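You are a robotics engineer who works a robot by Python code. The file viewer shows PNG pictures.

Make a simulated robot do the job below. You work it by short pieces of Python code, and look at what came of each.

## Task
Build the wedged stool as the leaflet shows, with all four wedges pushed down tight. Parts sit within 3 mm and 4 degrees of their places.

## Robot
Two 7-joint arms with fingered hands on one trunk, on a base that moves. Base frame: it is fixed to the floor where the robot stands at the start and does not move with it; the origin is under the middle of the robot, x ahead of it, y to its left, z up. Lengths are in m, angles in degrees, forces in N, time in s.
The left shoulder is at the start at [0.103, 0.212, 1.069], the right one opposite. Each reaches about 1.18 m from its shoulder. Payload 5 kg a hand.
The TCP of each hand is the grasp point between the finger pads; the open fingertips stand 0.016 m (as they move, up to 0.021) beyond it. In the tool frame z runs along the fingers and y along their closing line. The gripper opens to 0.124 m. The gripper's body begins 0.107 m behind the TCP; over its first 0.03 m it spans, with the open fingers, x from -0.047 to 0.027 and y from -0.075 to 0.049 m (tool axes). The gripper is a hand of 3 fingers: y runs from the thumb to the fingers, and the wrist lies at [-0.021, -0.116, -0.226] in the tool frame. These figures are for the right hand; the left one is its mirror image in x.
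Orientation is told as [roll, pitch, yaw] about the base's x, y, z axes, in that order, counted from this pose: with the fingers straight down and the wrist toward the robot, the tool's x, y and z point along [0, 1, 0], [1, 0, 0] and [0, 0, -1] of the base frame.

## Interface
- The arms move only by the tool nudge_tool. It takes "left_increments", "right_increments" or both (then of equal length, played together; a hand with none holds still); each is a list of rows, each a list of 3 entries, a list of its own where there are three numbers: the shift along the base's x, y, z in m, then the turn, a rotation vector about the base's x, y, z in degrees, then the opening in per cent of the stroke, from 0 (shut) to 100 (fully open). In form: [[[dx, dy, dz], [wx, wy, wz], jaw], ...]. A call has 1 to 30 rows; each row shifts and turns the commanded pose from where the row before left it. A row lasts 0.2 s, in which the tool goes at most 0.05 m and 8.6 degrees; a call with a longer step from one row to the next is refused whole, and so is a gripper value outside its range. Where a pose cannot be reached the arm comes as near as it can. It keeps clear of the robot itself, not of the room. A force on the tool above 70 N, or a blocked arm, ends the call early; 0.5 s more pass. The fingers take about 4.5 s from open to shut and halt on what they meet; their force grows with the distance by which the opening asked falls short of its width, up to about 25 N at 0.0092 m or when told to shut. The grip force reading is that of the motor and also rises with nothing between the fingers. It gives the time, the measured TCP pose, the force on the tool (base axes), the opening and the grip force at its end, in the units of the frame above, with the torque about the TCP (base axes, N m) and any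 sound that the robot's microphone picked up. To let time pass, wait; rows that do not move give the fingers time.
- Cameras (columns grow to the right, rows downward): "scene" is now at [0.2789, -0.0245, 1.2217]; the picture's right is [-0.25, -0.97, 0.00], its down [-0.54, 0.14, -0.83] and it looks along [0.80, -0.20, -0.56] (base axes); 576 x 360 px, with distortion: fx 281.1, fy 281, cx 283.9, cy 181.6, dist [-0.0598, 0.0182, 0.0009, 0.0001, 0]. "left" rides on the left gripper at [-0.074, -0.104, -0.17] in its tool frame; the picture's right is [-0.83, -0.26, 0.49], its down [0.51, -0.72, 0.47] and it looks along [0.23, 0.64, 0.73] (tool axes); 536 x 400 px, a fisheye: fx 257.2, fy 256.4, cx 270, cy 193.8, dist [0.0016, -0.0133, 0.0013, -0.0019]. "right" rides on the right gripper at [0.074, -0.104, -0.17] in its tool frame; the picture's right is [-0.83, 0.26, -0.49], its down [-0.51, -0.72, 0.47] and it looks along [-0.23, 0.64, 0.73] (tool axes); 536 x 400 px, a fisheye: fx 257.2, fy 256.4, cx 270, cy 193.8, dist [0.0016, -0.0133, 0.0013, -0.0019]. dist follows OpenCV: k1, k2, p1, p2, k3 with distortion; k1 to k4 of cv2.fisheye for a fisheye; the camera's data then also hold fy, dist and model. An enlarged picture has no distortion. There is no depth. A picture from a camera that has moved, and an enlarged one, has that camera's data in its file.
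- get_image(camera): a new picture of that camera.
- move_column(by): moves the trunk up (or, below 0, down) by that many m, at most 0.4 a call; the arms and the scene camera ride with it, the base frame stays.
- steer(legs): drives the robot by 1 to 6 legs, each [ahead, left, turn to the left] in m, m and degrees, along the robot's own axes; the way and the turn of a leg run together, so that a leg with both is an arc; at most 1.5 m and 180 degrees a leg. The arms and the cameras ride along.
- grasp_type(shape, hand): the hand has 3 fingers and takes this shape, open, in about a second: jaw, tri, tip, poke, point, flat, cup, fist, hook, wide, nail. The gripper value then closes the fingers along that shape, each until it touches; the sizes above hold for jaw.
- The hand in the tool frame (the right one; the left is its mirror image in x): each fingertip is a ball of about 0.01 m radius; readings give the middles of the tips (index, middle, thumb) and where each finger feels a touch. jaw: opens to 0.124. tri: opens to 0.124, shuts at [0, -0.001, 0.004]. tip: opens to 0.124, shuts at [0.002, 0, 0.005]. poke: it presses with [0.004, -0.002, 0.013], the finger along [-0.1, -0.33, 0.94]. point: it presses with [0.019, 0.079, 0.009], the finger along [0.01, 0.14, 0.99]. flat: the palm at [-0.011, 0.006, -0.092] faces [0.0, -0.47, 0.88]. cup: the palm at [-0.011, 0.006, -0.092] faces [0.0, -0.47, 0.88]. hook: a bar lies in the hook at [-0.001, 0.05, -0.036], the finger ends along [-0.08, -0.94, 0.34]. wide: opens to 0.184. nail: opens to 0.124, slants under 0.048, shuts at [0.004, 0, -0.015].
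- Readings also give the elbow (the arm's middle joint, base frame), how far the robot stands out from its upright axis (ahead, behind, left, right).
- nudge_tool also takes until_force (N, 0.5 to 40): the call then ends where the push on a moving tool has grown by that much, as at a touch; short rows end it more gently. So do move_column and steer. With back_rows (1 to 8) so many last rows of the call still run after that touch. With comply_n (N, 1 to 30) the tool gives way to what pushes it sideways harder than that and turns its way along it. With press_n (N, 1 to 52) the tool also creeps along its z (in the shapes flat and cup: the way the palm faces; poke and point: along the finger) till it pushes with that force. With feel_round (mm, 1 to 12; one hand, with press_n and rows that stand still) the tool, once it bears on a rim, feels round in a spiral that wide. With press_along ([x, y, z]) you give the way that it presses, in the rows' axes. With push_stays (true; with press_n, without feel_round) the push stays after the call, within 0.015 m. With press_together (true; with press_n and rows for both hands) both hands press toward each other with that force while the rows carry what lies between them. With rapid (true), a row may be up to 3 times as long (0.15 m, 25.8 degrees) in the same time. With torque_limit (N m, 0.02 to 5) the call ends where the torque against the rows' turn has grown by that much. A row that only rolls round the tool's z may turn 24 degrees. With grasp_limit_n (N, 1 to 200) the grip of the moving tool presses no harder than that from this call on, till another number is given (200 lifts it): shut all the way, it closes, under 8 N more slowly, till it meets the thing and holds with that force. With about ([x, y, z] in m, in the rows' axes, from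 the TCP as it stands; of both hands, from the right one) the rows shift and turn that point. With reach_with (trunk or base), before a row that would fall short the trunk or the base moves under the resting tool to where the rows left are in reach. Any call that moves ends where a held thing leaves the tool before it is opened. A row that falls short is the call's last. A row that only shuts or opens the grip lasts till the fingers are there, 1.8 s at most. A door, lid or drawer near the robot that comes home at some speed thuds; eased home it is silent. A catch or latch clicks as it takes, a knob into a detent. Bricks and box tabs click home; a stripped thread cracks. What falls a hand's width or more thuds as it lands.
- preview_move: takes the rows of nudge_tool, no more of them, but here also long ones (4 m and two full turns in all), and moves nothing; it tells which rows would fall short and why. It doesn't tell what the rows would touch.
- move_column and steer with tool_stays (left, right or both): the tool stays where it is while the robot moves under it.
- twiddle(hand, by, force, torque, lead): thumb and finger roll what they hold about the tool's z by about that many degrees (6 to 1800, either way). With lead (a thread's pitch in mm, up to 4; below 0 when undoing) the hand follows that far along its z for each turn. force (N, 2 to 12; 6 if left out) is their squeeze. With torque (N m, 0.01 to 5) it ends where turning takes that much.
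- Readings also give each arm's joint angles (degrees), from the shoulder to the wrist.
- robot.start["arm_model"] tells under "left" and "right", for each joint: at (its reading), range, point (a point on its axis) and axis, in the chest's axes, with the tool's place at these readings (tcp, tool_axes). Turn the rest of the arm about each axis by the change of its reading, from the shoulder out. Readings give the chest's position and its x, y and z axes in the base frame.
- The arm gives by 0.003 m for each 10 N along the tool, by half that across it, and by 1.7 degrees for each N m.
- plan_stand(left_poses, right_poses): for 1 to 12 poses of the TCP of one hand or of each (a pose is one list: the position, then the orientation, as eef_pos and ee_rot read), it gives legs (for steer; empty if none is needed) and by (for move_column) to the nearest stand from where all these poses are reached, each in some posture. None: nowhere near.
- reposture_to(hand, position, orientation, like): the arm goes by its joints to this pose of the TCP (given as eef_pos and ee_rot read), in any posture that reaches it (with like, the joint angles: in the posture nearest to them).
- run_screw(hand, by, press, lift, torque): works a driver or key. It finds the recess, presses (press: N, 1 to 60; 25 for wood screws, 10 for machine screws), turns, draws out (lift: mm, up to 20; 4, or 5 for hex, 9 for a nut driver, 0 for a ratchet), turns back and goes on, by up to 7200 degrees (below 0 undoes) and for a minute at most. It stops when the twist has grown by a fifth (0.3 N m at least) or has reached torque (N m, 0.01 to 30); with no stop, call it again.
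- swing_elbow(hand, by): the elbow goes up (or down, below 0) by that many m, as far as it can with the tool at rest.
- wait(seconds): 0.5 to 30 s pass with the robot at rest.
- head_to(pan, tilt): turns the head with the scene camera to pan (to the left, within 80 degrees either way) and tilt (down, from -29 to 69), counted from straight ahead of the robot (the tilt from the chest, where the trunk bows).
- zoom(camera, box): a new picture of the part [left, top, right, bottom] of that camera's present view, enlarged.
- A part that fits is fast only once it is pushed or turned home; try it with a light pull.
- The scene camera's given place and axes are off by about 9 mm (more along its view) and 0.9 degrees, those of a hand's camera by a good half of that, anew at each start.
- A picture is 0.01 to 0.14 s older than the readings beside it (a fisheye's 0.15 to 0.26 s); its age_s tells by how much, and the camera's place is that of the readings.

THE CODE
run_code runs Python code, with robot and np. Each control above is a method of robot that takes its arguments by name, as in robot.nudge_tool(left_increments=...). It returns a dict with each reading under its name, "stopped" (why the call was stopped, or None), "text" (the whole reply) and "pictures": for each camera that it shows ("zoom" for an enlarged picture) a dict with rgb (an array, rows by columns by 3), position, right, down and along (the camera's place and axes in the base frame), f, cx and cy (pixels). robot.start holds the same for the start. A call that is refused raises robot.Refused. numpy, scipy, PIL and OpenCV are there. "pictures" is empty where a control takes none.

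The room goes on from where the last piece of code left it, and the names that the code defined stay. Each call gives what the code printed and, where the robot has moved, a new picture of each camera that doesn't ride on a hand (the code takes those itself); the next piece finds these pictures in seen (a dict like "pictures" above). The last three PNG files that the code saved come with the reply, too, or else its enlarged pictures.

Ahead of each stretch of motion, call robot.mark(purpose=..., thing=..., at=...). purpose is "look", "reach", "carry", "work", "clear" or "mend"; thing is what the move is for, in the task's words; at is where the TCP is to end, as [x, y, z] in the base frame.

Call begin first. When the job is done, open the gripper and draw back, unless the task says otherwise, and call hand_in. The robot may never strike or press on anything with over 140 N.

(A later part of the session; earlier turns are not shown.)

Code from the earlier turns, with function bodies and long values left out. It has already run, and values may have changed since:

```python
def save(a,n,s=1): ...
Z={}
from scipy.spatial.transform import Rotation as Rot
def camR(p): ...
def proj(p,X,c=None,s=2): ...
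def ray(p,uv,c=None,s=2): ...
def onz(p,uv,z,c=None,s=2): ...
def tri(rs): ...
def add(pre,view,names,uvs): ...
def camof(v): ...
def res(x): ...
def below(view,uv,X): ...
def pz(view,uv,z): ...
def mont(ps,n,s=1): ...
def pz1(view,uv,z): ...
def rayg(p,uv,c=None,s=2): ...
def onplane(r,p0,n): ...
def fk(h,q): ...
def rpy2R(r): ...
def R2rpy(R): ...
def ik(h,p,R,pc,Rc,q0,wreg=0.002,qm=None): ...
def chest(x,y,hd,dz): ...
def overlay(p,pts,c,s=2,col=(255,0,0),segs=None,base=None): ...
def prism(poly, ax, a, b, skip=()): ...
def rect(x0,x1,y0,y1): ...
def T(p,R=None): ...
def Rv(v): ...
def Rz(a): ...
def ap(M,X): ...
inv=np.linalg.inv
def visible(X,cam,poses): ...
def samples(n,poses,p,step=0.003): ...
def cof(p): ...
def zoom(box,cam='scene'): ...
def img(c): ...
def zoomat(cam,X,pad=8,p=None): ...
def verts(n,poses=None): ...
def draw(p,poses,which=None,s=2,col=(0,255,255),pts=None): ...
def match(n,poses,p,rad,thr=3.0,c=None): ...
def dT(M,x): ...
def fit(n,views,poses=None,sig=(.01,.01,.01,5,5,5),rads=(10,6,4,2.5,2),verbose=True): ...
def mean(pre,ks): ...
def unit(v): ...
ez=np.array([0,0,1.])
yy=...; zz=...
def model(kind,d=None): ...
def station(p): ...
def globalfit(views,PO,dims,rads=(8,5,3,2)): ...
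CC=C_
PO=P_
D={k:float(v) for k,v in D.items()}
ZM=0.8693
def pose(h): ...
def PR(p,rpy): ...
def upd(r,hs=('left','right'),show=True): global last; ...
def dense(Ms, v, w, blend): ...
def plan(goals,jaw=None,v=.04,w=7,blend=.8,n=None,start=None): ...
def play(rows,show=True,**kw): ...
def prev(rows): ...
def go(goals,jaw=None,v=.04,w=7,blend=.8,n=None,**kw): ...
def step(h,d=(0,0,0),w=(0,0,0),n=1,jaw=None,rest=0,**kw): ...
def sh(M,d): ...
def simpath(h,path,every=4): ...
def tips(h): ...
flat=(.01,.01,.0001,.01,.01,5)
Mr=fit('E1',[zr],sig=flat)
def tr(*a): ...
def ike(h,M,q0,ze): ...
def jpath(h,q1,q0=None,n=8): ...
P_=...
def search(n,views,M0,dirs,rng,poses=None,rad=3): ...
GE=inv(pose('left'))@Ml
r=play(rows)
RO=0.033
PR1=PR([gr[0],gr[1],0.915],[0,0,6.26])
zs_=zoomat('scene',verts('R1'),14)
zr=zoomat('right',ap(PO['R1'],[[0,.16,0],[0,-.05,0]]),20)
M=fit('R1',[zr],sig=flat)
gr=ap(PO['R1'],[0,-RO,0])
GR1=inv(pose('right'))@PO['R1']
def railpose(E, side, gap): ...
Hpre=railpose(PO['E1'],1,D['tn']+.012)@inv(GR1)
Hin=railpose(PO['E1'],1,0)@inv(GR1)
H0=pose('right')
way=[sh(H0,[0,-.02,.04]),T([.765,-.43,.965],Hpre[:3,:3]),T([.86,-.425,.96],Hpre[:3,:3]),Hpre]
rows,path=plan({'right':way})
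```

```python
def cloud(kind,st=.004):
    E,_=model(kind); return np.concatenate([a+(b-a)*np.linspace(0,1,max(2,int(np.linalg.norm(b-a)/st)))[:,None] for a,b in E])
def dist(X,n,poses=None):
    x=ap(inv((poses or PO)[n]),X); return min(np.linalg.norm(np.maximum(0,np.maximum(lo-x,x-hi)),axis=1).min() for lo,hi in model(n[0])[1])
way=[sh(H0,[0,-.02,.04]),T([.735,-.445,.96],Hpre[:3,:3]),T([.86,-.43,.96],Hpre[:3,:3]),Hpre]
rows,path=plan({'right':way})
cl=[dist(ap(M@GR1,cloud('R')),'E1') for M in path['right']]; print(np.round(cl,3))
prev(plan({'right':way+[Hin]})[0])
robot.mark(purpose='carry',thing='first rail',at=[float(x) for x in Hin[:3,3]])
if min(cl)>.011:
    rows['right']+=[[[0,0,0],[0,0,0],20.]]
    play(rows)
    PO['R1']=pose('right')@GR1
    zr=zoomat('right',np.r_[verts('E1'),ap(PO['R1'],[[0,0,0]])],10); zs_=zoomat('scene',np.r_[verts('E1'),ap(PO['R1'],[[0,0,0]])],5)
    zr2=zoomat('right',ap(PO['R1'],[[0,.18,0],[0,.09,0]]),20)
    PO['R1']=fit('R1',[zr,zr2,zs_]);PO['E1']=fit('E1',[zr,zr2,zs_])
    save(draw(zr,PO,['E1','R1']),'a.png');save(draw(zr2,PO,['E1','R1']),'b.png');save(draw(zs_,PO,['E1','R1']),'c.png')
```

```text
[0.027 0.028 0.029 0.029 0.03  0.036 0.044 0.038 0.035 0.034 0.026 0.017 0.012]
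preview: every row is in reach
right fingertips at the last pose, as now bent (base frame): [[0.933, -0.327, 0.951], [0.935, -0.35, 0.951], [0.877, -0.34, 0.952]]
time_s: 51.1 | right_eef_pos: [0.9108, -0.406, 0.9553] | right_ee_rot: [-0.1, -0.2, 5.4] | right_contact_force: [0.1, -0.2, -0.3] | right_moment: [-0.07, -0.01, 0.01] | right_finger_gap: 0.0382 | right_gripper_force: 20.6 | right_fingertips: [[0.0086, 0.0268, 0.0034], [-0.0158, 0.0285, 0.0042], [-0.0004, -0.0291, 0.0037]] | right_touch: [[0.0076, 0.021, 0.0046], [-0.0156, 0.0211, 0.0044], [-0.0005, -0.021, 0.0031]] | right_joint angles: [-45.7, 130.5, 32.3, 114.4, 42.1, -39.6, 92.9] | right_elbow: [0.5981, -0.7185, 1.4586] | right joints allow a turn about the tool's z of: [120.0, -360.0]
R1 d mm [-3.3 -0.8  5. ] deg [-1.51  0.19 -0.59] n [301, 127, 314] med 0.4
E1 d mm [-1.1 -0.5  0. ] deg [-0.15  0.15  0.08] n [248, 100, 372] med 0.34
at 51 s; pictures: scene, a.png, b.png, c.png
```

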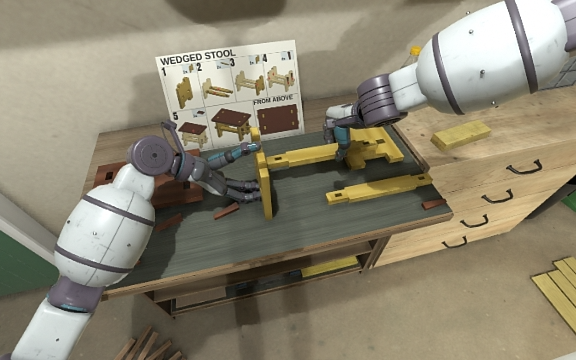

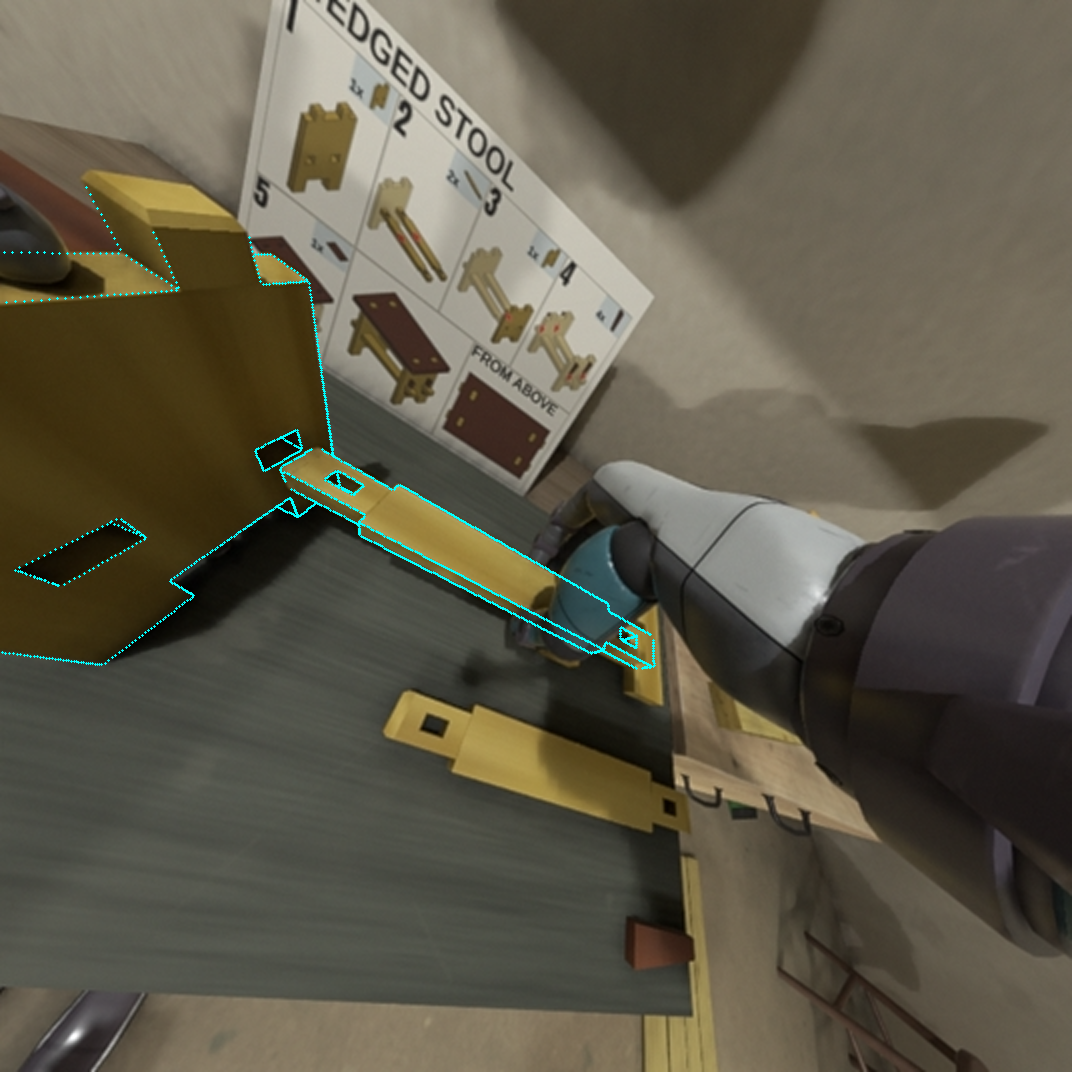

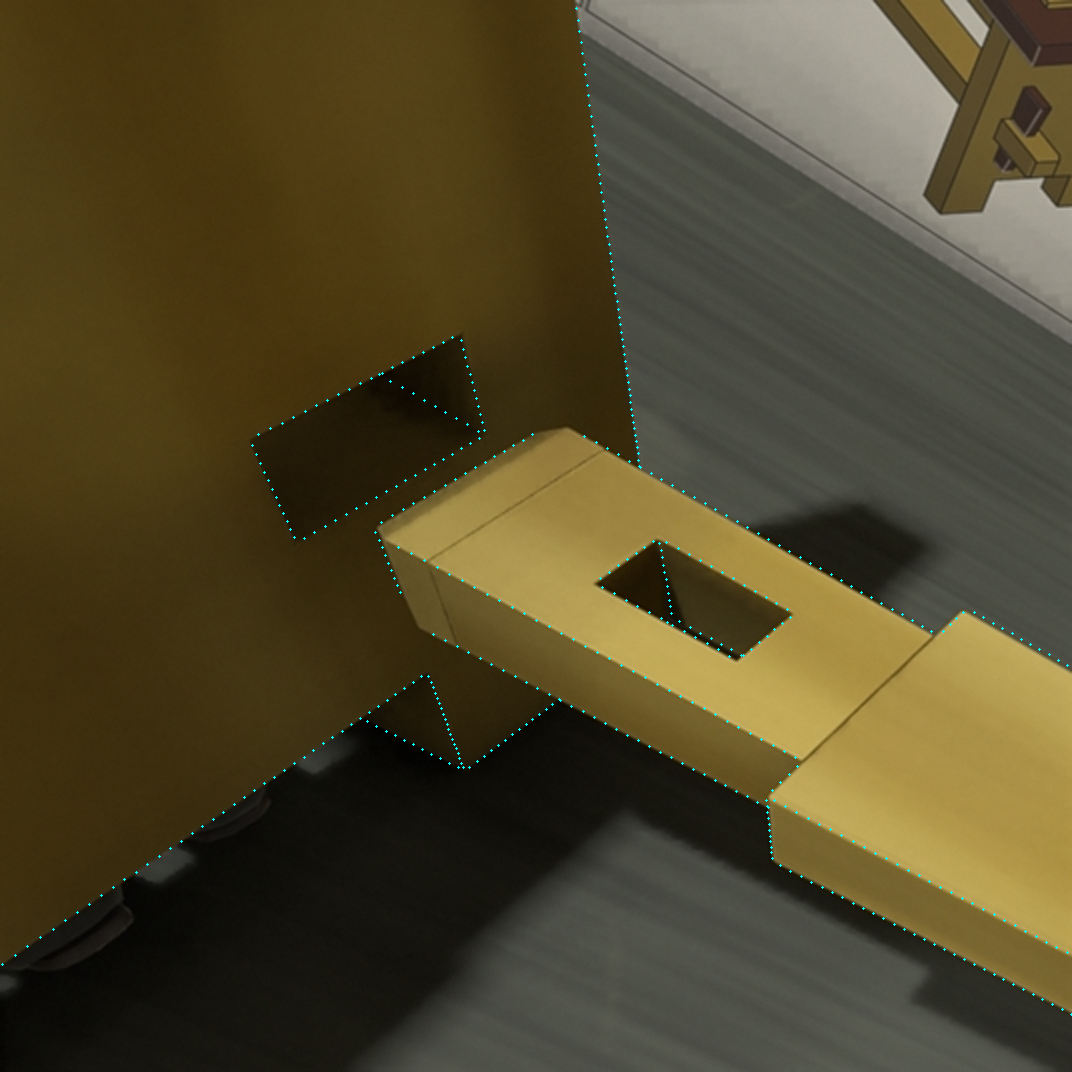

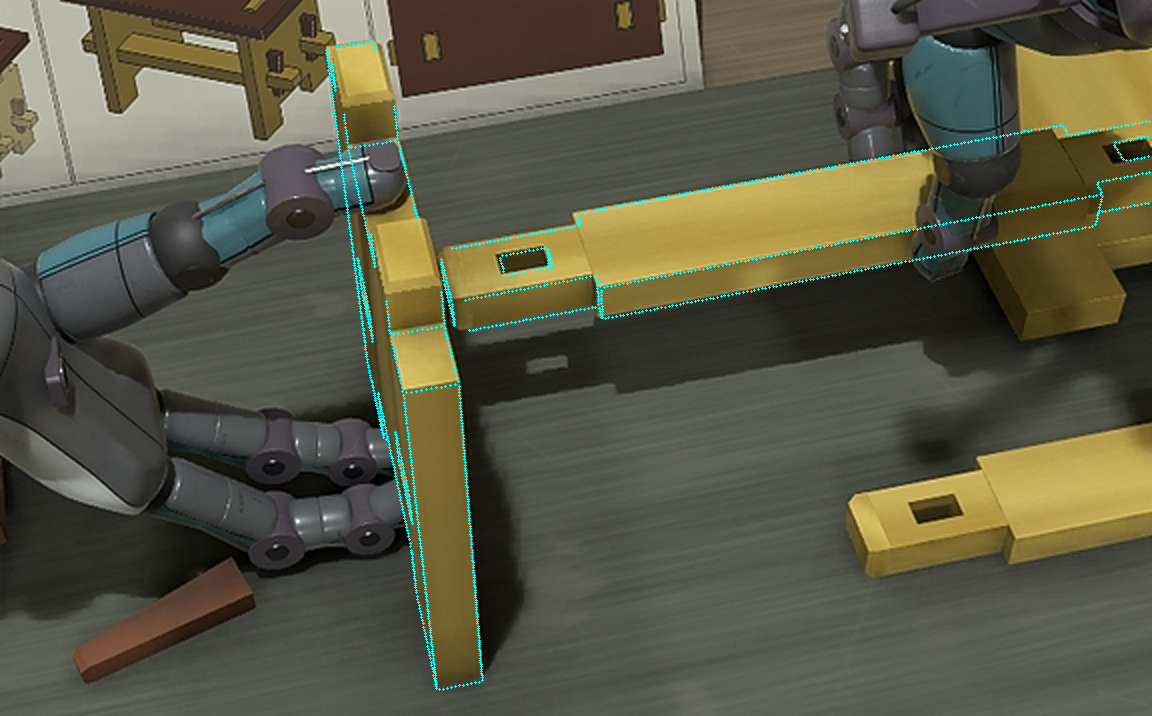

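```python
def relerr(E,R,side,end=1):
    A=inv(E)@R; tip=ap(A,[0,end*(D['rl']+D['tn']),0])-[-side*D['hx'],D['t']/2,D['hz']]
    return (tip*1000).round(1),Rot.from_matrix(A[:3,:3]@Rz(180*(end>0))).as_rotvec(degrees=True).round(2)
PO['R1']=pose('right')@GR1
zr3=zoomat('right',ap(PO['R1'],[[0,.11,0],[0,-.02,0]]),20); zr2=zoomat('right',ap(PO['R1'],[[0,.18,0],[0,.09,0]]),20); zr4=zoomat('right',ap(PO['E1'],[[-.085,0,0],[-.085,0,.19],[0,0,0],[0,0,.17]]),5)
zs2=zoomat('scene',ap(PO['R1'],[[0,.18,0],[0,.05,0]]),8); zs3=zoomat('scene',ap(PO['R1'],[[0,-.16,0],[0,-.05,0]]),8); zs4=zoomat('scene',verts('E1'),5)
zl=zoomat('left',verts('E1'),5)
for vs in ([zr2,zr3,zr4],[zs2,zs3,zs4],[zr2,zr3,zr4,zs2,zs3,zs4]):
    Rm=fit('R1',vs,rads=(20,14,10,6,4,2.5,2)); Em=fit('E1',vs); print(relerr(Em,Rm,1))
fit('E1',[zl])
P2={'E1':Em,'R1':Rm}
mont([draw(z,P2,s=1) for z in (zr2,zr3,zr4,zl)],'a.png');mont([draw(z,P2,s=1) for z in (zs2,zs3,zs4)],'b.png')
```

```text
R1 d mm [-1.2  0.6  0.3] deg [-0.4   0.04 -0.09] n [130, 186, 151] med 0.17
E1 d mm [ 0.   0.1 -0.1] deg [ 0.04 -0.03 -0.01] n [96, 183] med 0.18
(array([ 2.2, 13.3, -1.9]), array([0.66, 0.15, 0.29]))
R1 d mm [1.  0.6 0.4] deg [-0.49  0.37  0.05] n [177, 125, 251] med 0.31
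E1 d mm [-9.5 -0.2  8. ] deg [-0.01  0.85 -0.13] n [137, 365] med 0.32
(array([-8.1, 13.9, -9.1]), array([0.75, 0.71, 0.54]))
R1 d mm [-3.  -1.1  4.7] deg [-0.62  0.11 -0.05] n [110, 142, 150, 143, 103, 226] med 0.52
E1 d mm [-0.2 -0.1  0.1] deg [-0.04  0.12  0.04] n [97, 184, 134, 377] med 0.34
(array([ 4.2, 14.8,  1.9]), array([0.8 , 0.22, 0.27]))
E1 d mm [4.3 1.8 0.7] deg [ 0.03 -0.14  0.13] n [245] med 0.2
a.png cell 536 536
b.png cell 576 358
at 51 s; pictures: a.png, b.png
```

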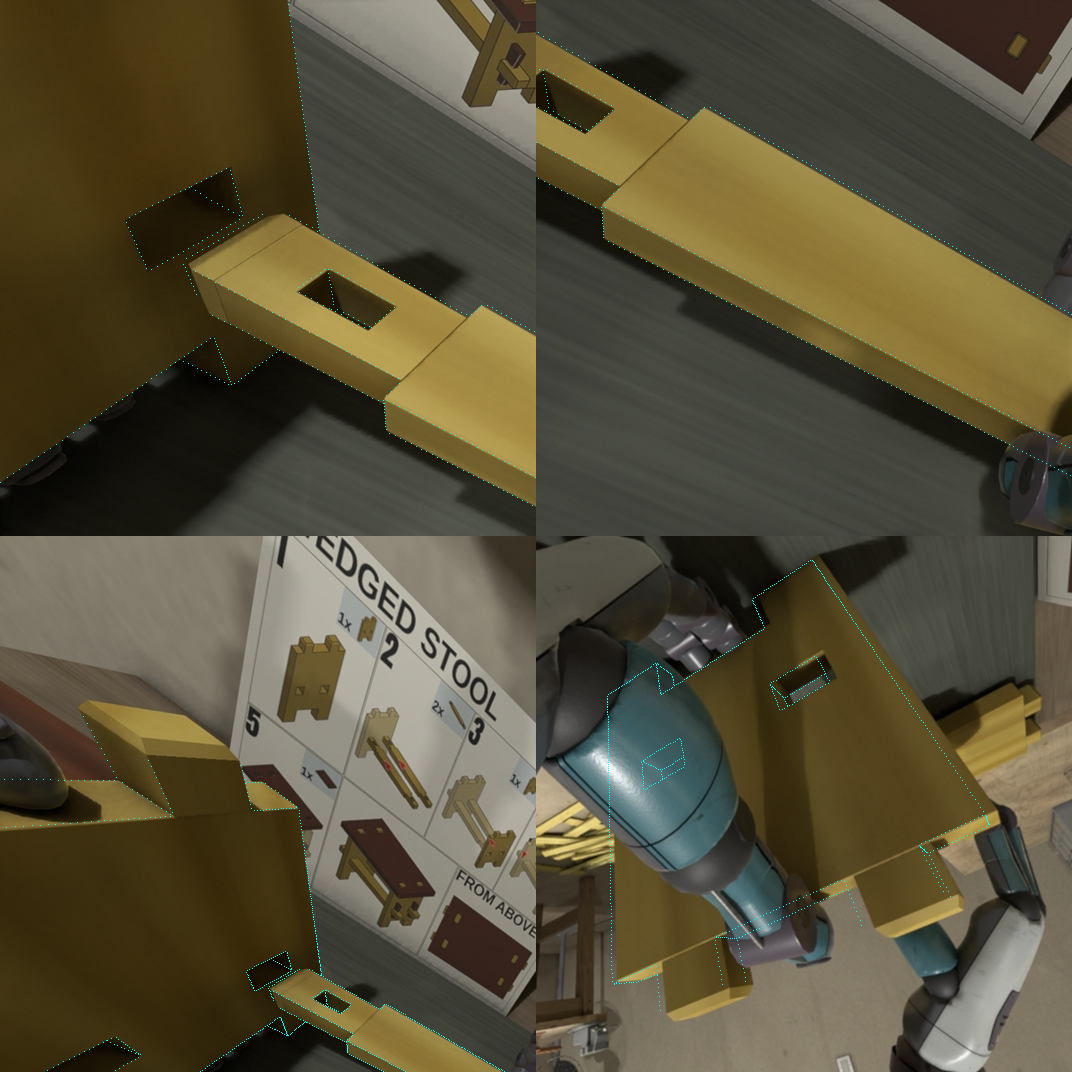

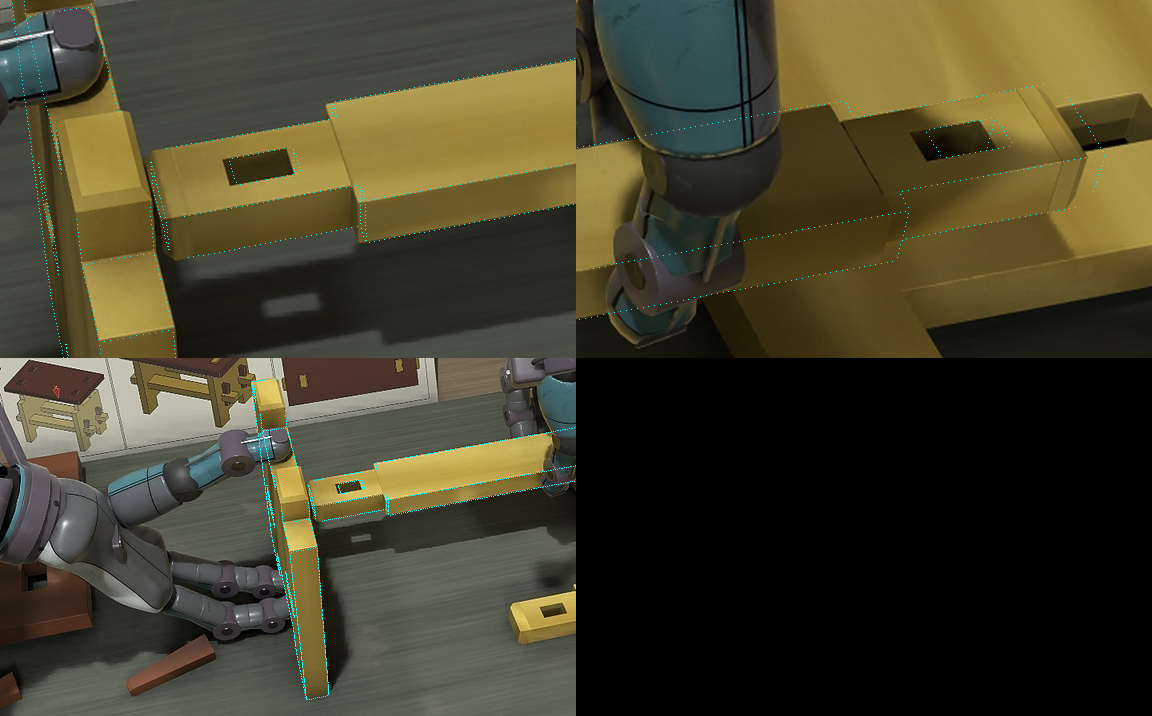

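```python
def ba(scenes,dims=(),rads=(10,6,3,2),extra=None):
    # scenes: list of (views, {part: pose id}); PID: id -> (pose, flat)
    cams=['scene','left','right']; ids=sorted({i for v,m in scenes for i in m.values()}); sts=sorted({station(p) for v,m in scenes for p in v}); D0=dict(D)
    sgc=np.concatenate([np.r_[[.006*s]*3,[np.radians(.6)*s]*3] for s in (1,.55,.55)]); sgs=np.r_[[.0003]*3,[np.radians(.06)]*3]
    x=np.r_[np.concatenate([CC[c] for c in cams])/sgc,np.zeros(6*len(sts)+6*len(ids)+1+len(dims))]
    o1=18+6*len(sts); o2=o1+6*len(ids)
    sgp={i:(np.array([.02,.02,.00005 if PID[i][1]==1 else .02,.0001,.0001,.05]) if PID[i][1] else np.array([.02]*3+[.05]*3)) for i in ids}
    def un(x):
        C=dict(zip(cams,(x[:18]*sgc).reshape(3,6))); S=dict(zip(sts,x[18:o1].reshape(-1,6)*sgs)); d=dict(D0)
        for k,v in zip(dims,x[o2+1:]): d[k]=float(D0[k]+v*.003)
        P={i:dT(PID[i][0],x[o1+6*j:o1+6*j+6]*sgp[i]+np.r_[0,0,x[o2]*.01*(PID[i][1]==1),0,0,0]) for j,i in enumerate(ids)}
        return C,S,P,d
    for rad in rads:
        C,S,P,d=un(x); D.update(d); ms=[]
        for views,mp in scenes:
            for p in views:
                c=C[p['cam']]+S[station(p)]; H,Wd=p['rgb'].shape[:2]
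                for n,i in mp.items():
                    uv=proj(p,verts(n,{n:P[i]}),c,1)
                    if ((uv[:,0]>0)&(uv[:,0]<Wd)&(uv[:,1]>0)&(uv[:,1]<H)).mean()<.2: continue
                    m=match(n,{n:P[i]},p,rad,c=c)
                    if m is None or len(m[0])<10: continue
                    E=model(n[0])[0]; k=ap(P[i],E[m[0]].mean(1))[:,2]>ZM+.003
                    ms.append((p,n,i,[a[k] for a in m]))
        def f(x):
            C,S,P,d=un(x); o=[]
            for p,n,i,(I,s,q,nr) in ms:
                E=model(n[0],d)[0]; o.append(((proj(p,ap(P[i],E[I,0]*(1-s)+E[I,1]*s),C[p['cam']]+S[station(p)],1)-q)*nr).sum(1))
            return np.concatenate(o+[extra(P)])
        ne=len(extra(P)); r0=f(x); J=np.array([(f(x+1e-4*e)-r0)/1e-4 for e in np.eye(len(x))]).T; dx=np.zeros(len(x))
        for _ in range(15):
            r=r0+J@dx; w=1/(1+(r/max(.4,rad/5))**2)/4; w[-ne:]=1
            A=J.T@(J*w[:,None])+np.eye(len(x)); dx=np.linalg.solve(A,-J.T@(w*r0)-x)
        x=x+dx; print(rad,len(r0),np.median(np.abs(r)).round(3),r[-ne:])
    C,S,P,d=un(x); D.update(d); print('sd',(np.sqrt(np.diag(inv(A)))[:18]*sgc).reshape(3,6))
    for c in C: print(c,C[c][:3],np.degrees(C[c][3:]))
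    for s in S: print(s[0],np.array(s[1:]),S[s][:3]*1000,np.degrees(S[s][3:]).round(2))
    return C,P
Rm=fit('R1',[zr2,zr3,zr4],rads=(20,14,10,6,4,2.5,2)); Hr=pose('right')
PID={n:(P_[n],2 if n in('E2','S') else 1) for n in ('E2','R2','S','W1','W2','W3','W4')}
yy=unit([-0.1091,0.994,0]); PID['R1']=(T([0.717,-0.2345,0.878],np.c_[np.cross(yy,ez),yy,ez]),1)
zz=unit([-0.0231,0.9997,0]); PID['E1']=(T([0.9661,-0.4017,0.878],np.c_[np.cross(-ez,zz),-ez,zz]),1)
PID['E1b']=(Mr,1); PID['E1c']=(sh(PO['E1'],[.001,.0005,0]),0); PID['R1c']=(Rm,0)
base={n:n for n in PO}
SC=[(vs0:=[Z[k] for k in Z if k not in('lf1','lf2') and k[:2] not in('s4','R4','L4','R5','s5')],base),
    ([Z[k] for k in ('s4E1','R4E1','L4E1','R5E1','s5E1')],{'E1':'E1b'}),([Z['R5R2']],{'R2':'R2'}),([Z['R5R1']],{'R1':'R1'}),
    ([zr2,zr3,zr4,zs2,zs3,zs4],{'E1':'E1c','R1':'R1c'}),([zl],{'E1':'E1c'})]
C2,P2=ba(SC,dims=['t','ew','eh','hx','hw','hz','hh','nw','nh','tw','rl','rw','nwid','tn','s0','s1','sw','sl','sb','shy'],extra=lambda P:np.array([(inv(Hr)@P['R1c'])[1,3]/.0007]),rads=(12,8,5,3,2))
print({k:round(v*1000,2) for k,v in D.items()})
print(relerr(P2['E1c'],P2['R1c'],1)); print({k:P2[k][:3,3] for k in P2})
```

```text
R1 d mm [-1.2  0.6  0.3] deg [-0.4   0.04 -0.09] n [130, 186, 151] med 0.17
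Traceback (most recent call last):
  File "code42", line 41, in <module>
    PID={n:(P_[n],2 if n in('E2','S') else 1) for n in ('E2','R2','S','W1','W2','W3','W4')}
            ~~^^^
TypeError: list indices must be integers or slices, not str
at 51 s; pictures: none, as the robot has not moved
```

```python
PID={n:(PO[n],2 if n in('E2','S') else 1) for n in ('E2','R2','S','W1','W2','W3','W4')}
yy=unit([-0.1091,0.994,0]); PID['R1']=(T([0.717,-0.2345,0.878],np.c_[np.cross(yy,ez),yy,ez]),1)
zz=unit([-0.0231,0.9997,0]); PID['E1']=(T([0.9661,-0.4017,0.878],np.c_[np.cross(-ez,zz),-ez,zz]),1)
PID['E1b']=(Mr,1); PID['E1c']=(sh(PO['E1'],[.001,.0005,0]),0); PID['R1c']=(Rm,0)
base={n:n for n in PO}
SC=[([Z[k] for k in Z if k not in('lf1','lf2') and k[:2] not in('s4','R4','L4','R5','s5')],base),
    ([Z[k] for k in ('s4E1','R4E1','L4E1','R5E1','s5E1')],{'E1':'E1b'}),([Z['R5R2']],{'R2':'R2'}),([Z['R5R1']],{'R1':'R1'}),
    ([zr2,zr3,zr4,zs2,zs3,zs4],{'E1':'E1c','R1':'R1c'}),([zl],{'E1':'E1c'})]
Dold=dict(D)
C2,P2=ba(SC,dims=['t','ew','eh','hx','hw','hz','hh','nw','nh','tw','rl','rw','nwid','tn','s0','s1','sw','sl','sb','shy'],extra=lambda P:np.array([(inv(Hr)@P['R1c'])[1,3]/.0007]),rads=(12,8,5,3,2))
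print({k:round(v*1000,2) for k,v in D.items()})
print(relerr(P2['E1c'],P2['R1c'],1)); print({k:P2[k][:3,3] for k in P2})
```

```text
12 22946 0.203 [-0.7151]
8 22985 0.182 [-0.6689]
5 23064 0.168 [-0.7083]
3 22997 0.159 [-0.7157]
2 22965 0.154 [-0.7201]
sd [[0.0005 0.0005 0.0006 0.0006 0.0008 0.0008]
 [0.0004 0.0004 0.0006 0.001  0.001  0.0009]
 [0.0004 0.0005 0.0005 0.0009 0.0008 0.0008]]
scene [-0.0012 -0.0051 -0.0012] [-0.0381 -0.7543 -0.0093]
left [-0.0019  0.0033  0.0054] [ 0.0645 -0.0484  0.1019]
right [ 0.0019 -0.0013 -0.0006] [-0.1097  0.1009 -0.2896]
left [0.693 0.096 1.529] [ 0.1238 -0.2509  0.0286] [ 0.03 -0.02 -0.01]
left [0.698 0.085 1.27 ] [0.0354 0.1354 0.0738] [-0.    0.04 -0.01]
left [ 0.878 -0.109  1.098] [-0.0794  0.1026 -0.0696] [-0.02 -0.01  0.01]
left [ 0.907 -0.018  1.076] [-0.0956  0.04    0.0121] [-0.01 -0.01  0.01]
right [ 0.506 -0.495  1.333] [ 0.0956  0.4252 -0.5236] [-0.03 -0.04  0.02]
right [ 0.619 -0.429  1.171] [ 0.087  -0.1906  0.1785] [-0.01  0.02  0.  ]
right [ 0.754 -0.634  1.594] [-0.0529 -0.0039  0.2601] [ 0.01  0.03 -0.01]
right [ 0.8   -0.342  1.127] [ 0.1164 -0.1679  0.165 ] [ 0.03  0.03 -0.03]
right [ 0.86  -0.209  1.076] [-0.2306 -0.0739 -0.0849] [ 0.   -0.04  0.01]
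scene [ 0.182 -0.025  1.507] [0.0299 0.0639 0.0131] [ 0.01  0.   -0.02]
scene [ 0.279 -0.024  1.222] [-0.0391 -0.2092  0.0196] [-0.    0.   -0.01]
scene [ 0.366 -0.199  1.483] [0.0129 0.0671 0.0368] [ 0.02 -0.   -0.01]
scene [ 0.366 -0.199  1.484] [-0.0146  0.0598 -0.0346] [-0.04 -0.01  0.05]
scene [ 0.367 -0.199  1.482] [ 0.0079  0.0055 -0.0378] [ 0.02  0.   -0.  ]
{'t': 17.41, 'ew': 85.14, 'eh': 169.93, 'hx': 45.01, 'hw': 14.47, 'hz': 78.99, 'hh': 9.53, 'nw': 40.08, 'nh': 29.95, 'tw': 15.15, 'tl': 16.5, 'rl': 100.74, 'rw': 20.99, 'nwid': 14.06, 'tn': 56.39, 's0': 15.33, 's1': 34.35, 'sw': 5.46, 'sl': 149.85, 'sb': 94.87, 'shy': 110.04, 'sha': 15.43, 'shb': 9.85, 'wl': 70.12, 'w0': 20.1, 'w1': 10.11, 'wt': 9.71}
(array([ 2.2, 13.3, -1.9]), array([ 0.63, -0.07,  0.41]))
{'E1': array([ 0.9668, -0.3993,  0.8788]), 'E1b': array([ 0.9664, -0.3054,  0.8788]), 'E1c': array([ 0.8471, -0.1965,  0.8695]), 'E2': array([ 0.9046, -0.5421,  0.8868]), 'R1': array([ 0.7176, -0.2324,  0.8788]), 'R1c': array([ 0.907 , -0.3708,  0.9484]), 'R2': array([ 0.8184, -0.5212,  0.8788]), 'S': array([0.9202, 0.1243, 0.8907]), 'W1': array([0.7357, 0.1535, 0.875 ]), 'W2': array([0.7902, 0.0174, 0.875 ]), 'W3': array([ 0.8069, -0.1296,  0.875 ]), 'W4': array([ 0.7548, -0.6162,  0.875 ])}
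at 51 s; pictures: none, as the robot has not moved
```

```python
CC=C2; ZM=0.870
for n in ('E2','R2','S','W1','W2','W3','W4'): PO[n]=P2[n]
PO['E1']=P2['E1c'];PO['R1']=P2['R1c']; GR1=inv(pose('right'))@PO['R1']
def rest(rows,k=2):
    for h in rows: rows[h]=rows[h]+[[[0,0,0],[0,0,0],rows[h][-1][2]]]*k
    return rows
def meas_rail(n,G,side,show=True):
    PO[n]=pose('right')@G; pr=img('right'); ps=img('scene')
    vs=[zoomat('right',ap(PO[n],[[0,.18,0],[0,.09,0]]),20,pr),zoomat('right',ap(PO[n],[[0,.11,0],[0,-.02,0]]),20,pr),zoomat('scene',ap(PO[n],[[0,.18,0],[0,.05,0]]),8,ps),zoomat('scene',ap(PO[n],[[0,-.16,0],[0,-.05,0]]),8,ps)]
    ve=[vs[0],zoomat('left',verts('E1'),5),zoomat('scene',verts('E1'),5,ps)]
    PO['E1']=fit('E1',ve); PO[n]=fit(n,vs,sig=(.003,.003,.003,2,2,2))
    print('tip',relerr(PO['E1'],PO[n],side))
    if show: mont([draw(z,PO,s=1) for z in (vs[0],ve[1],vs[2],ve[2])],'a.png')
    return inv(pose('right'))@PO[n]
play(rest(plan({'right':railpose(PO['E1'],1,D['tn']+.003)@inv(GR1)},n=2)[0]))
GR1=meas_rail('R1',GR1,1)
```

```text
time_s: 52.0 | right_eef_pos: [0.9116, -0.3962, 0.9556] | right_ee_rot: [0.4, -0.3, 4.9] | right_contact_force: [-0.1, 0.7, -1.0] | right_mean force: [-0.01, 0.2, -0.27] | right_moment: [-0.03, -0.02, -0.02] | right_finger_gap: 0.0382 | right_gripper_force: 19.5 | right_fingertips: [[0.0086, 0.0268, 0.0034], [-0.0158, 0.0285, 0.0042], [-0.0004, -0.0291, 0.0037]] | right_touch: [[0.0071, 0.0209, 0.0034], [-0.0159, 0.0212, 0.0041], [0.0005, -0.0208, 0.0037]] | right_joint angles: [-46.3, 131.0, 33.2, 114.7, 41.8, -40.4, 94.3] | right_elbow: [0.6032, -0.7159, 1.4576] | right joints allow a turn about the tool's z of: [120.0, -360.0]
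E1 d mm [-0.2  0.5  0.7] deg [-0.07  0.08  0.64] n [74, 240, 361] med 0.49
R1 d mm [-1.8  0.3  0.9] deg [-0.47 -0.08 -0.27] n [123, 184, 135, 120] med 0.4
tip (array([-0.1,  4.2, -1. ]), array([ 0.54,  0.14, -1.  ]))
a.png cell 576 536
at 52 s; pictures: scene, a.png
```

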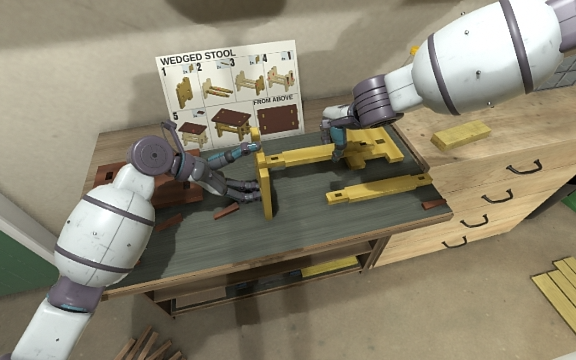

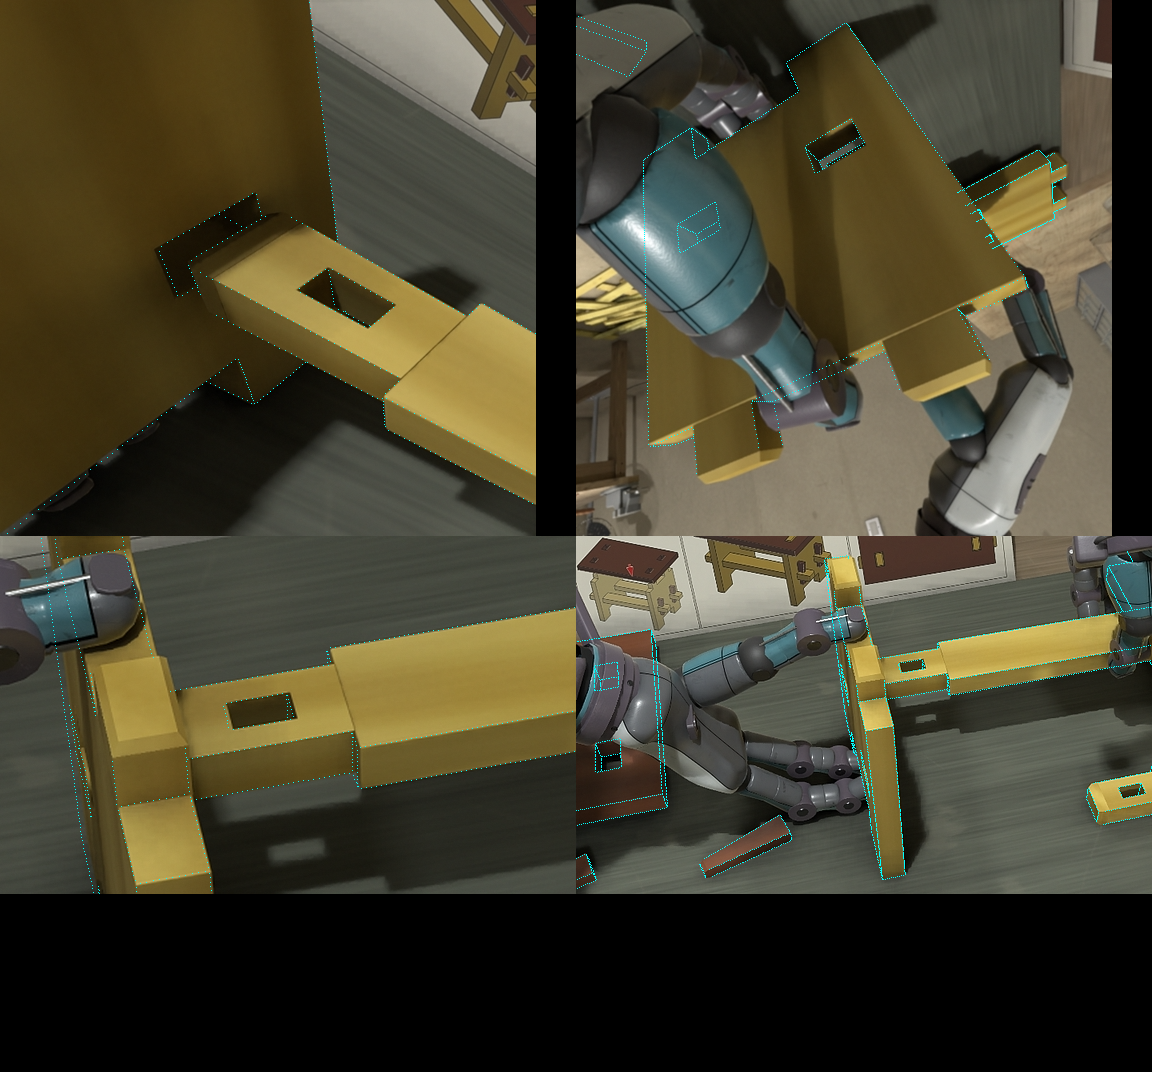

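```python
def jfit(sigs,views,rads=(12,8,5,3,2),poses=None,st=(.0005,.12),verbose=True,occl=None):
    poses=dict(poses or PO); ns=list(sigs); M0={n:poses[n].copy() for n in ns}; sts=sorted({station(p) for p in views})
    sg=np.concatenate([np.r_[sigs[n][:3],np.radians(sigs[n][3:])] for n in ns]+[np.r_[[st[0]]*3,[np.radians(st[1])]*3]]*len(sts)); x=np.zeros(len(sg))
    def un(x):
        y=(x*sg).reshape(-1,6); return {n:dT(M0[n],y[j]) for j,n in enumerate(ns)},dict(zip(sts,y[len(ns):]))
    for rad in rads:
        P,S=un(x); poses.update(P); ms=[]
        for p in views:
            for n in ns:
                m=match(n,poses,p,rad,c=CC[p['cam']]+S[station(p)])
                if m is not None and len(m[0])>5: ms.append((p,n,m))
        def f(x):
            P,S=un(x); o=[]
            for p,n,(I,s,q,nr) in ms:
                E=model(n[0])[0]; o.append(((proj(p,ap(P[n],E[I,0]*(1-s)+E[I,1]*s),CC[p['cam']]+S[station(p)],1)-q)*nr).sum(1))
            return np.concatenate(o)
        r0=f(x); J=np.array([(f(x+1e-4*e)-r0)/1e-4 for e in np.eye(len(x))]).T; dx=np.zeros(len(x))
        for _ in range(20):
            r=r0+J@dx; w=1/(1+(r/max(.5,rad/4))**2)/2
            A=J.T@(J*w[:,None])+np.eye(len(x)); dx=np.linalg.solve(A,-J.T@(w*r0)-x)
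        x=x+dx
    P,S=un(x); y=(x*sg).reshape(-1,6)
    for p in views: p['dc']=S[station(p)]
    if verbose:
        for j,n in enumerate(ns): print(n,'d mm',(y[j,:3]*1000).round(1),'deg',np.degrees(y[j,3:]).round(2),[len(m[0]) for p,nn,m in ms if nn==n])
        print('med',np.median(np.abs(r)).round(2))
    return P
def cof(p): return CC[p['cam']]+p.get('dc',0)
SG=(.003,.003,.003,2,2,2)
def meas_rail(n,G,side,show=True):
    if G is not None: PO[n]=pose('right')@G
    pr=img('right'); ps=img('scene')
    vs=[zoomat('right',ap(PO[n],[[0,.18,0],[0,.09,0]]),20,pr),zoomat('right',ap(PO[n],[[0,.11,0],[0,-.02,0]]),20,pr),zoomat('scene',ap(PO[n],[[0,.18,0],[0,.05,0]]),8,ps),zoomat('scene',ap(PO[n],[[0,-.16,0],[0,-.05,0]]),8,ps),zoomat('left',verts('E1'),5),zoomat('scene',verts('E1'),5,ps)]
    PO.update(jfit({'E1':SG,n:SG},vs))
    print('tip',relerr(PO['E1'],PO[n],side),'E1',PO['E1'][:3,3],Rot.from_matrix(PO['E1'][:3,:3]@Rz(180)).as_rotvec(degrees=True))
    if show: mont([draw(z,PO,s=1) for z in (vs[0],vs[4],vs[2],vs[5])],'a.png')
    return inv(pose('right'))@PO[n]
GR1=meas_rail('R1',GR1,1)
e,a=relerr(PO['E1'],PO['R1'],1)
if abs(e[0])<1.6 and abs(e[2])<1.6:
    robot.mark(purpose='work',thing='first rail',at=[float(x) for x in Hin[:3,3]])
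    go({'right':[railpose(PO['E1'],1,D['tn']+.001)@inv(GR1),railpose(PO['E1'],1,-.003)@inv(GR1)]},v=.005,blend=.3,until_force=4)
    GR1=meas_rail('R1',GR1,1)
```

```text
E1 d mm [-0.5 -0.3 -0.1] deg [ 0.06 -0.   -0.64] [93, 7, 139, 244, 372]
R1 d mm [ 0.8 -0.5 -1.2] deg [ 0.37 -0.04  0.24] [126, 189, 152, 118, 9, 227]
med 0.28
tip (array([-0.9,  3.9, -1.2]), array([ 0.24,  0.21, -0.12])) E1 [ 0.8464 -0.1963  0.8702] [-0.0395  0.0394  5.1651]
a.png cell 576 536
time_s: 55.6 | right_eef_pos: [0.9064, -0.3343, 0.954] | right_ee_rot: [0.9, 0.0, 4.9] | right_contact_force: [0.6, -0.9, 0.1] | right_moment: [-0.06, 0.0, 0.04] | right_finger_gap: 0.0379 | right_gripper_force: 19.8 | right_fingertips: [[0.0086, 0.0268, 0.0034], [-0.0158, 0.0285, 0.0042], [-0.0004, -0.0291, 0.0037]] | right_touch: [[0.0086, 0.021, 0.0042], [-0.0156, 0.0214, 0.0035], [-0.0004, -0.0215, 0.0029]] | right_joint angles: [-49.3, 136.5, 37.2, 115.1, 42.4, -44.1, 99.2] | right_elbow: [0.6355, -0.6738, 1.4569] | right joints allow a turn about the tool's z of: [80.0, -50.0] | stopped in row 15 (right hand): the force on the tool changed by as much as was asked; the commanded pose now lies on the row's line, as far along as the tool got
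STOPPED stopped in row 15 (right hand): the force on the tool changed by as much as was asked; the commanded pose now lies on the row's line, as far along as the tool got
E1 d mm [ 1.2  0.1 -0.8] deg [ 0.   -0.04  1.07] [94, 57, 123, 216, 346]
R1 d mm [ 0.3 -2.1  0.3] deg [-0.11 -0.22 -0.  ] [34, 131, 117, 120, 72, 264]
med 0.27
tip (array([ -1.2, -55.3,  -0.4]), array([-0.14,  0.07, -1.2 ])) E1 [ 0.8476 -0.1962  0.8694] [-0.0373 -0.0018  6.2374]
a.png cell 576 536
at 56 s; pictures: scene, a.png
```

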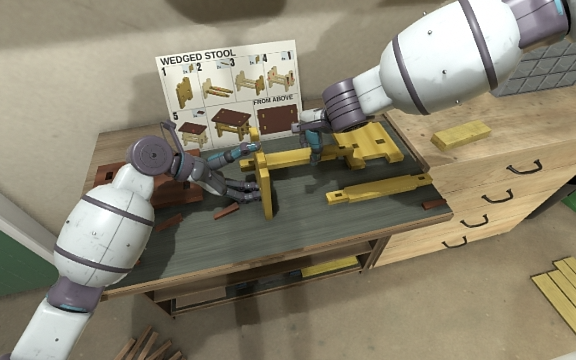

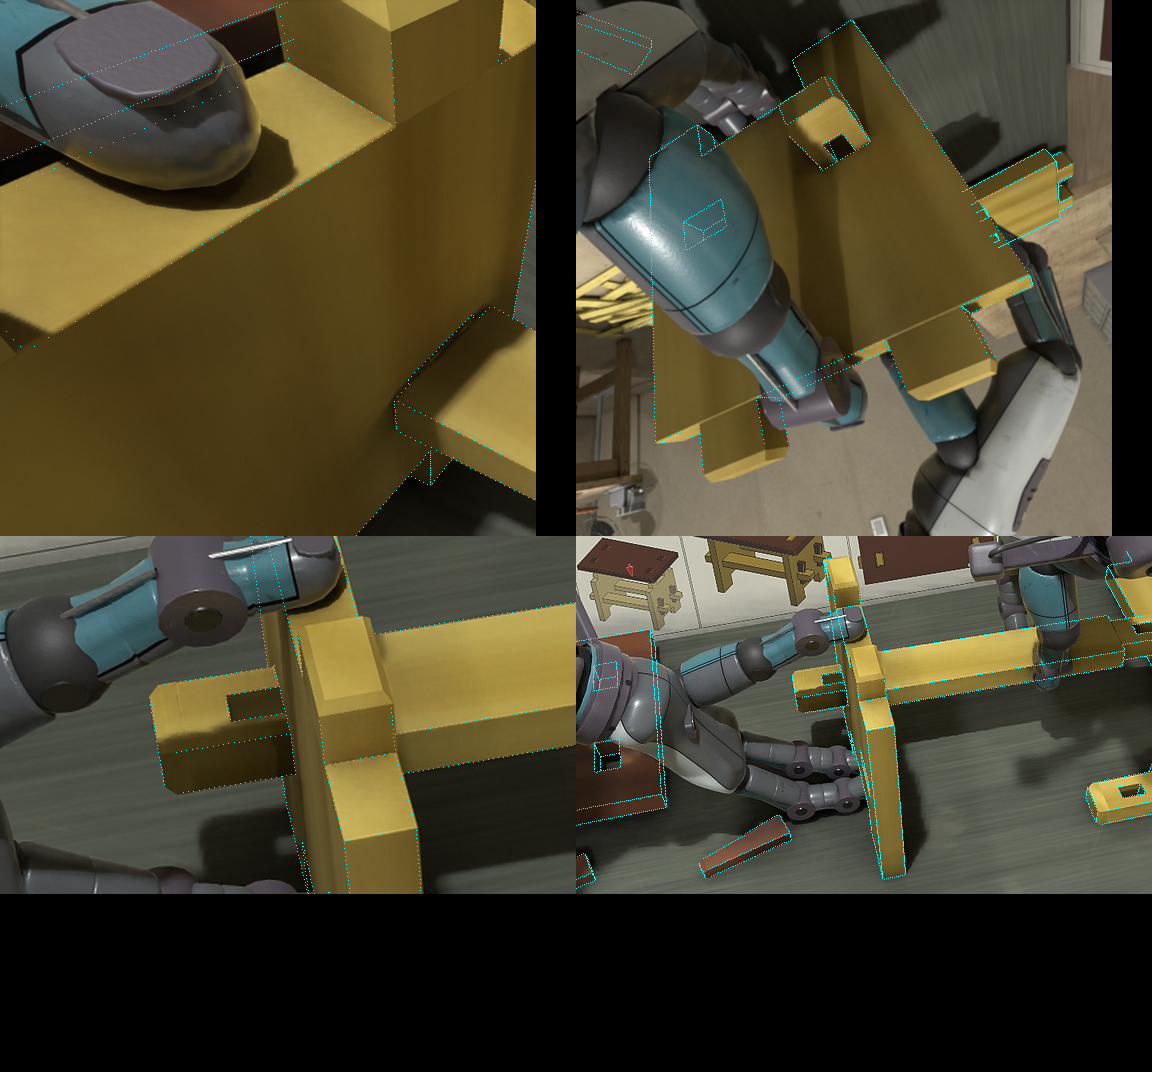

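```python
def droop(E,side,deg,gap=0):
    c=T([-side*D['hx'],0,D['hz']]); return E@c@T([0,0,0],Rv([-deg,0,0]))@inv(c)@inv(E)@railpose(E,side,gap)
print(droop(PO['E1'],1,3)[:3,3],PO['R1'][:3,3])
play(rest(plan({'right':droop(PO['E1'],1,3,.0003)@inv(GR1)},n=3)[0]),show=('left','right'))
GR1=meas_rail('R1',GR1,1)
```

```text
[ 0.9042 -0.2999  0.9427] [ 0.9022 -0.3013  0.9477]
time_s: 56.6 | left_eef_pos: [0.8506, -0.1918, 0.9692] | left_ee_rot: [-13.0, 88.9, 82.8] | left_contact_force: [-0.5, 0.9, 1.7] | left_mean force: [-0.18, 1.13, 1.1] | left_moment: [0.0, 0.02, 0.0] | left_finger_gap: 0.1382 | left_gripper_force: 9.6 | left_fingertips: [[-0.0084, 0.0765, -0.0002], [0.0162, 0.0773, 0.0007], [0.0012, -0.0795, -0.0023]] | left_touch: [[-0.0091, 0.0688, -0.004], [0.0164, 0.0682, 0.0012], [-0.0004, -0.0713, -0.0068]] | left_joint angles: [44.4, 23.9, -31.5, 101.2, 76.7, -78.3, 129.2] | left_elbow: [0.4314, 0.2188, 0.9542] | right_eef_pos: [0.9082, -0.3338, 0.9477] | right_ee_rot: [3.7, 0.1, 6.0] | right_contact_force: [-1.4, -0.1, -0.6] | right_mean force: [-0.26, -1.35, -0.66] | right_moment: [-0.06, 0.0, 0.02] | right_finger_gap: 0.0379 | right_gripper_force: 19.9 | right_fingertips: [[0.0086, 0.0268, 0.0034], [-0.0158, 0.0285, 0.0042], [-0.0004, -0.0291, 0.0037]] | right_touch: [[0.0072, 0.0209, 0.0035], [-0.0154, 0.0207, 0.0038], [-0.0004, -0.0207, 0.0028]] | right_joint angles: [-50.4, 135.0, 37.6, 114.1, 41.4, -40.4, 98.8] | right_elbow: [0.6294, -0.6893, 1.4471] | right joints allow a turn about the tool's z of: [90.0, -150.0]
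E1 d mm [ 0.8 -0.4 -0.3] deg [0.05 0.03 0.  ] [103, 58, 127, 216, 347]
R1 d mm [ 1.4 -0.8 -0.1] deg [-0.22 -0.09 -0.09] [33, 132, 124, 113, 72, 276]
med 0.29
tip (array([ -0.2, -55.4,   2.2]), array([-2.66,  0.07, -0.19])) E1 [ 0.8484 -0.1966  0.8691] [0.0098 0.0213 6.2384]
a.png cell 576 536
at 57 s; pictures: scene, a.png
```

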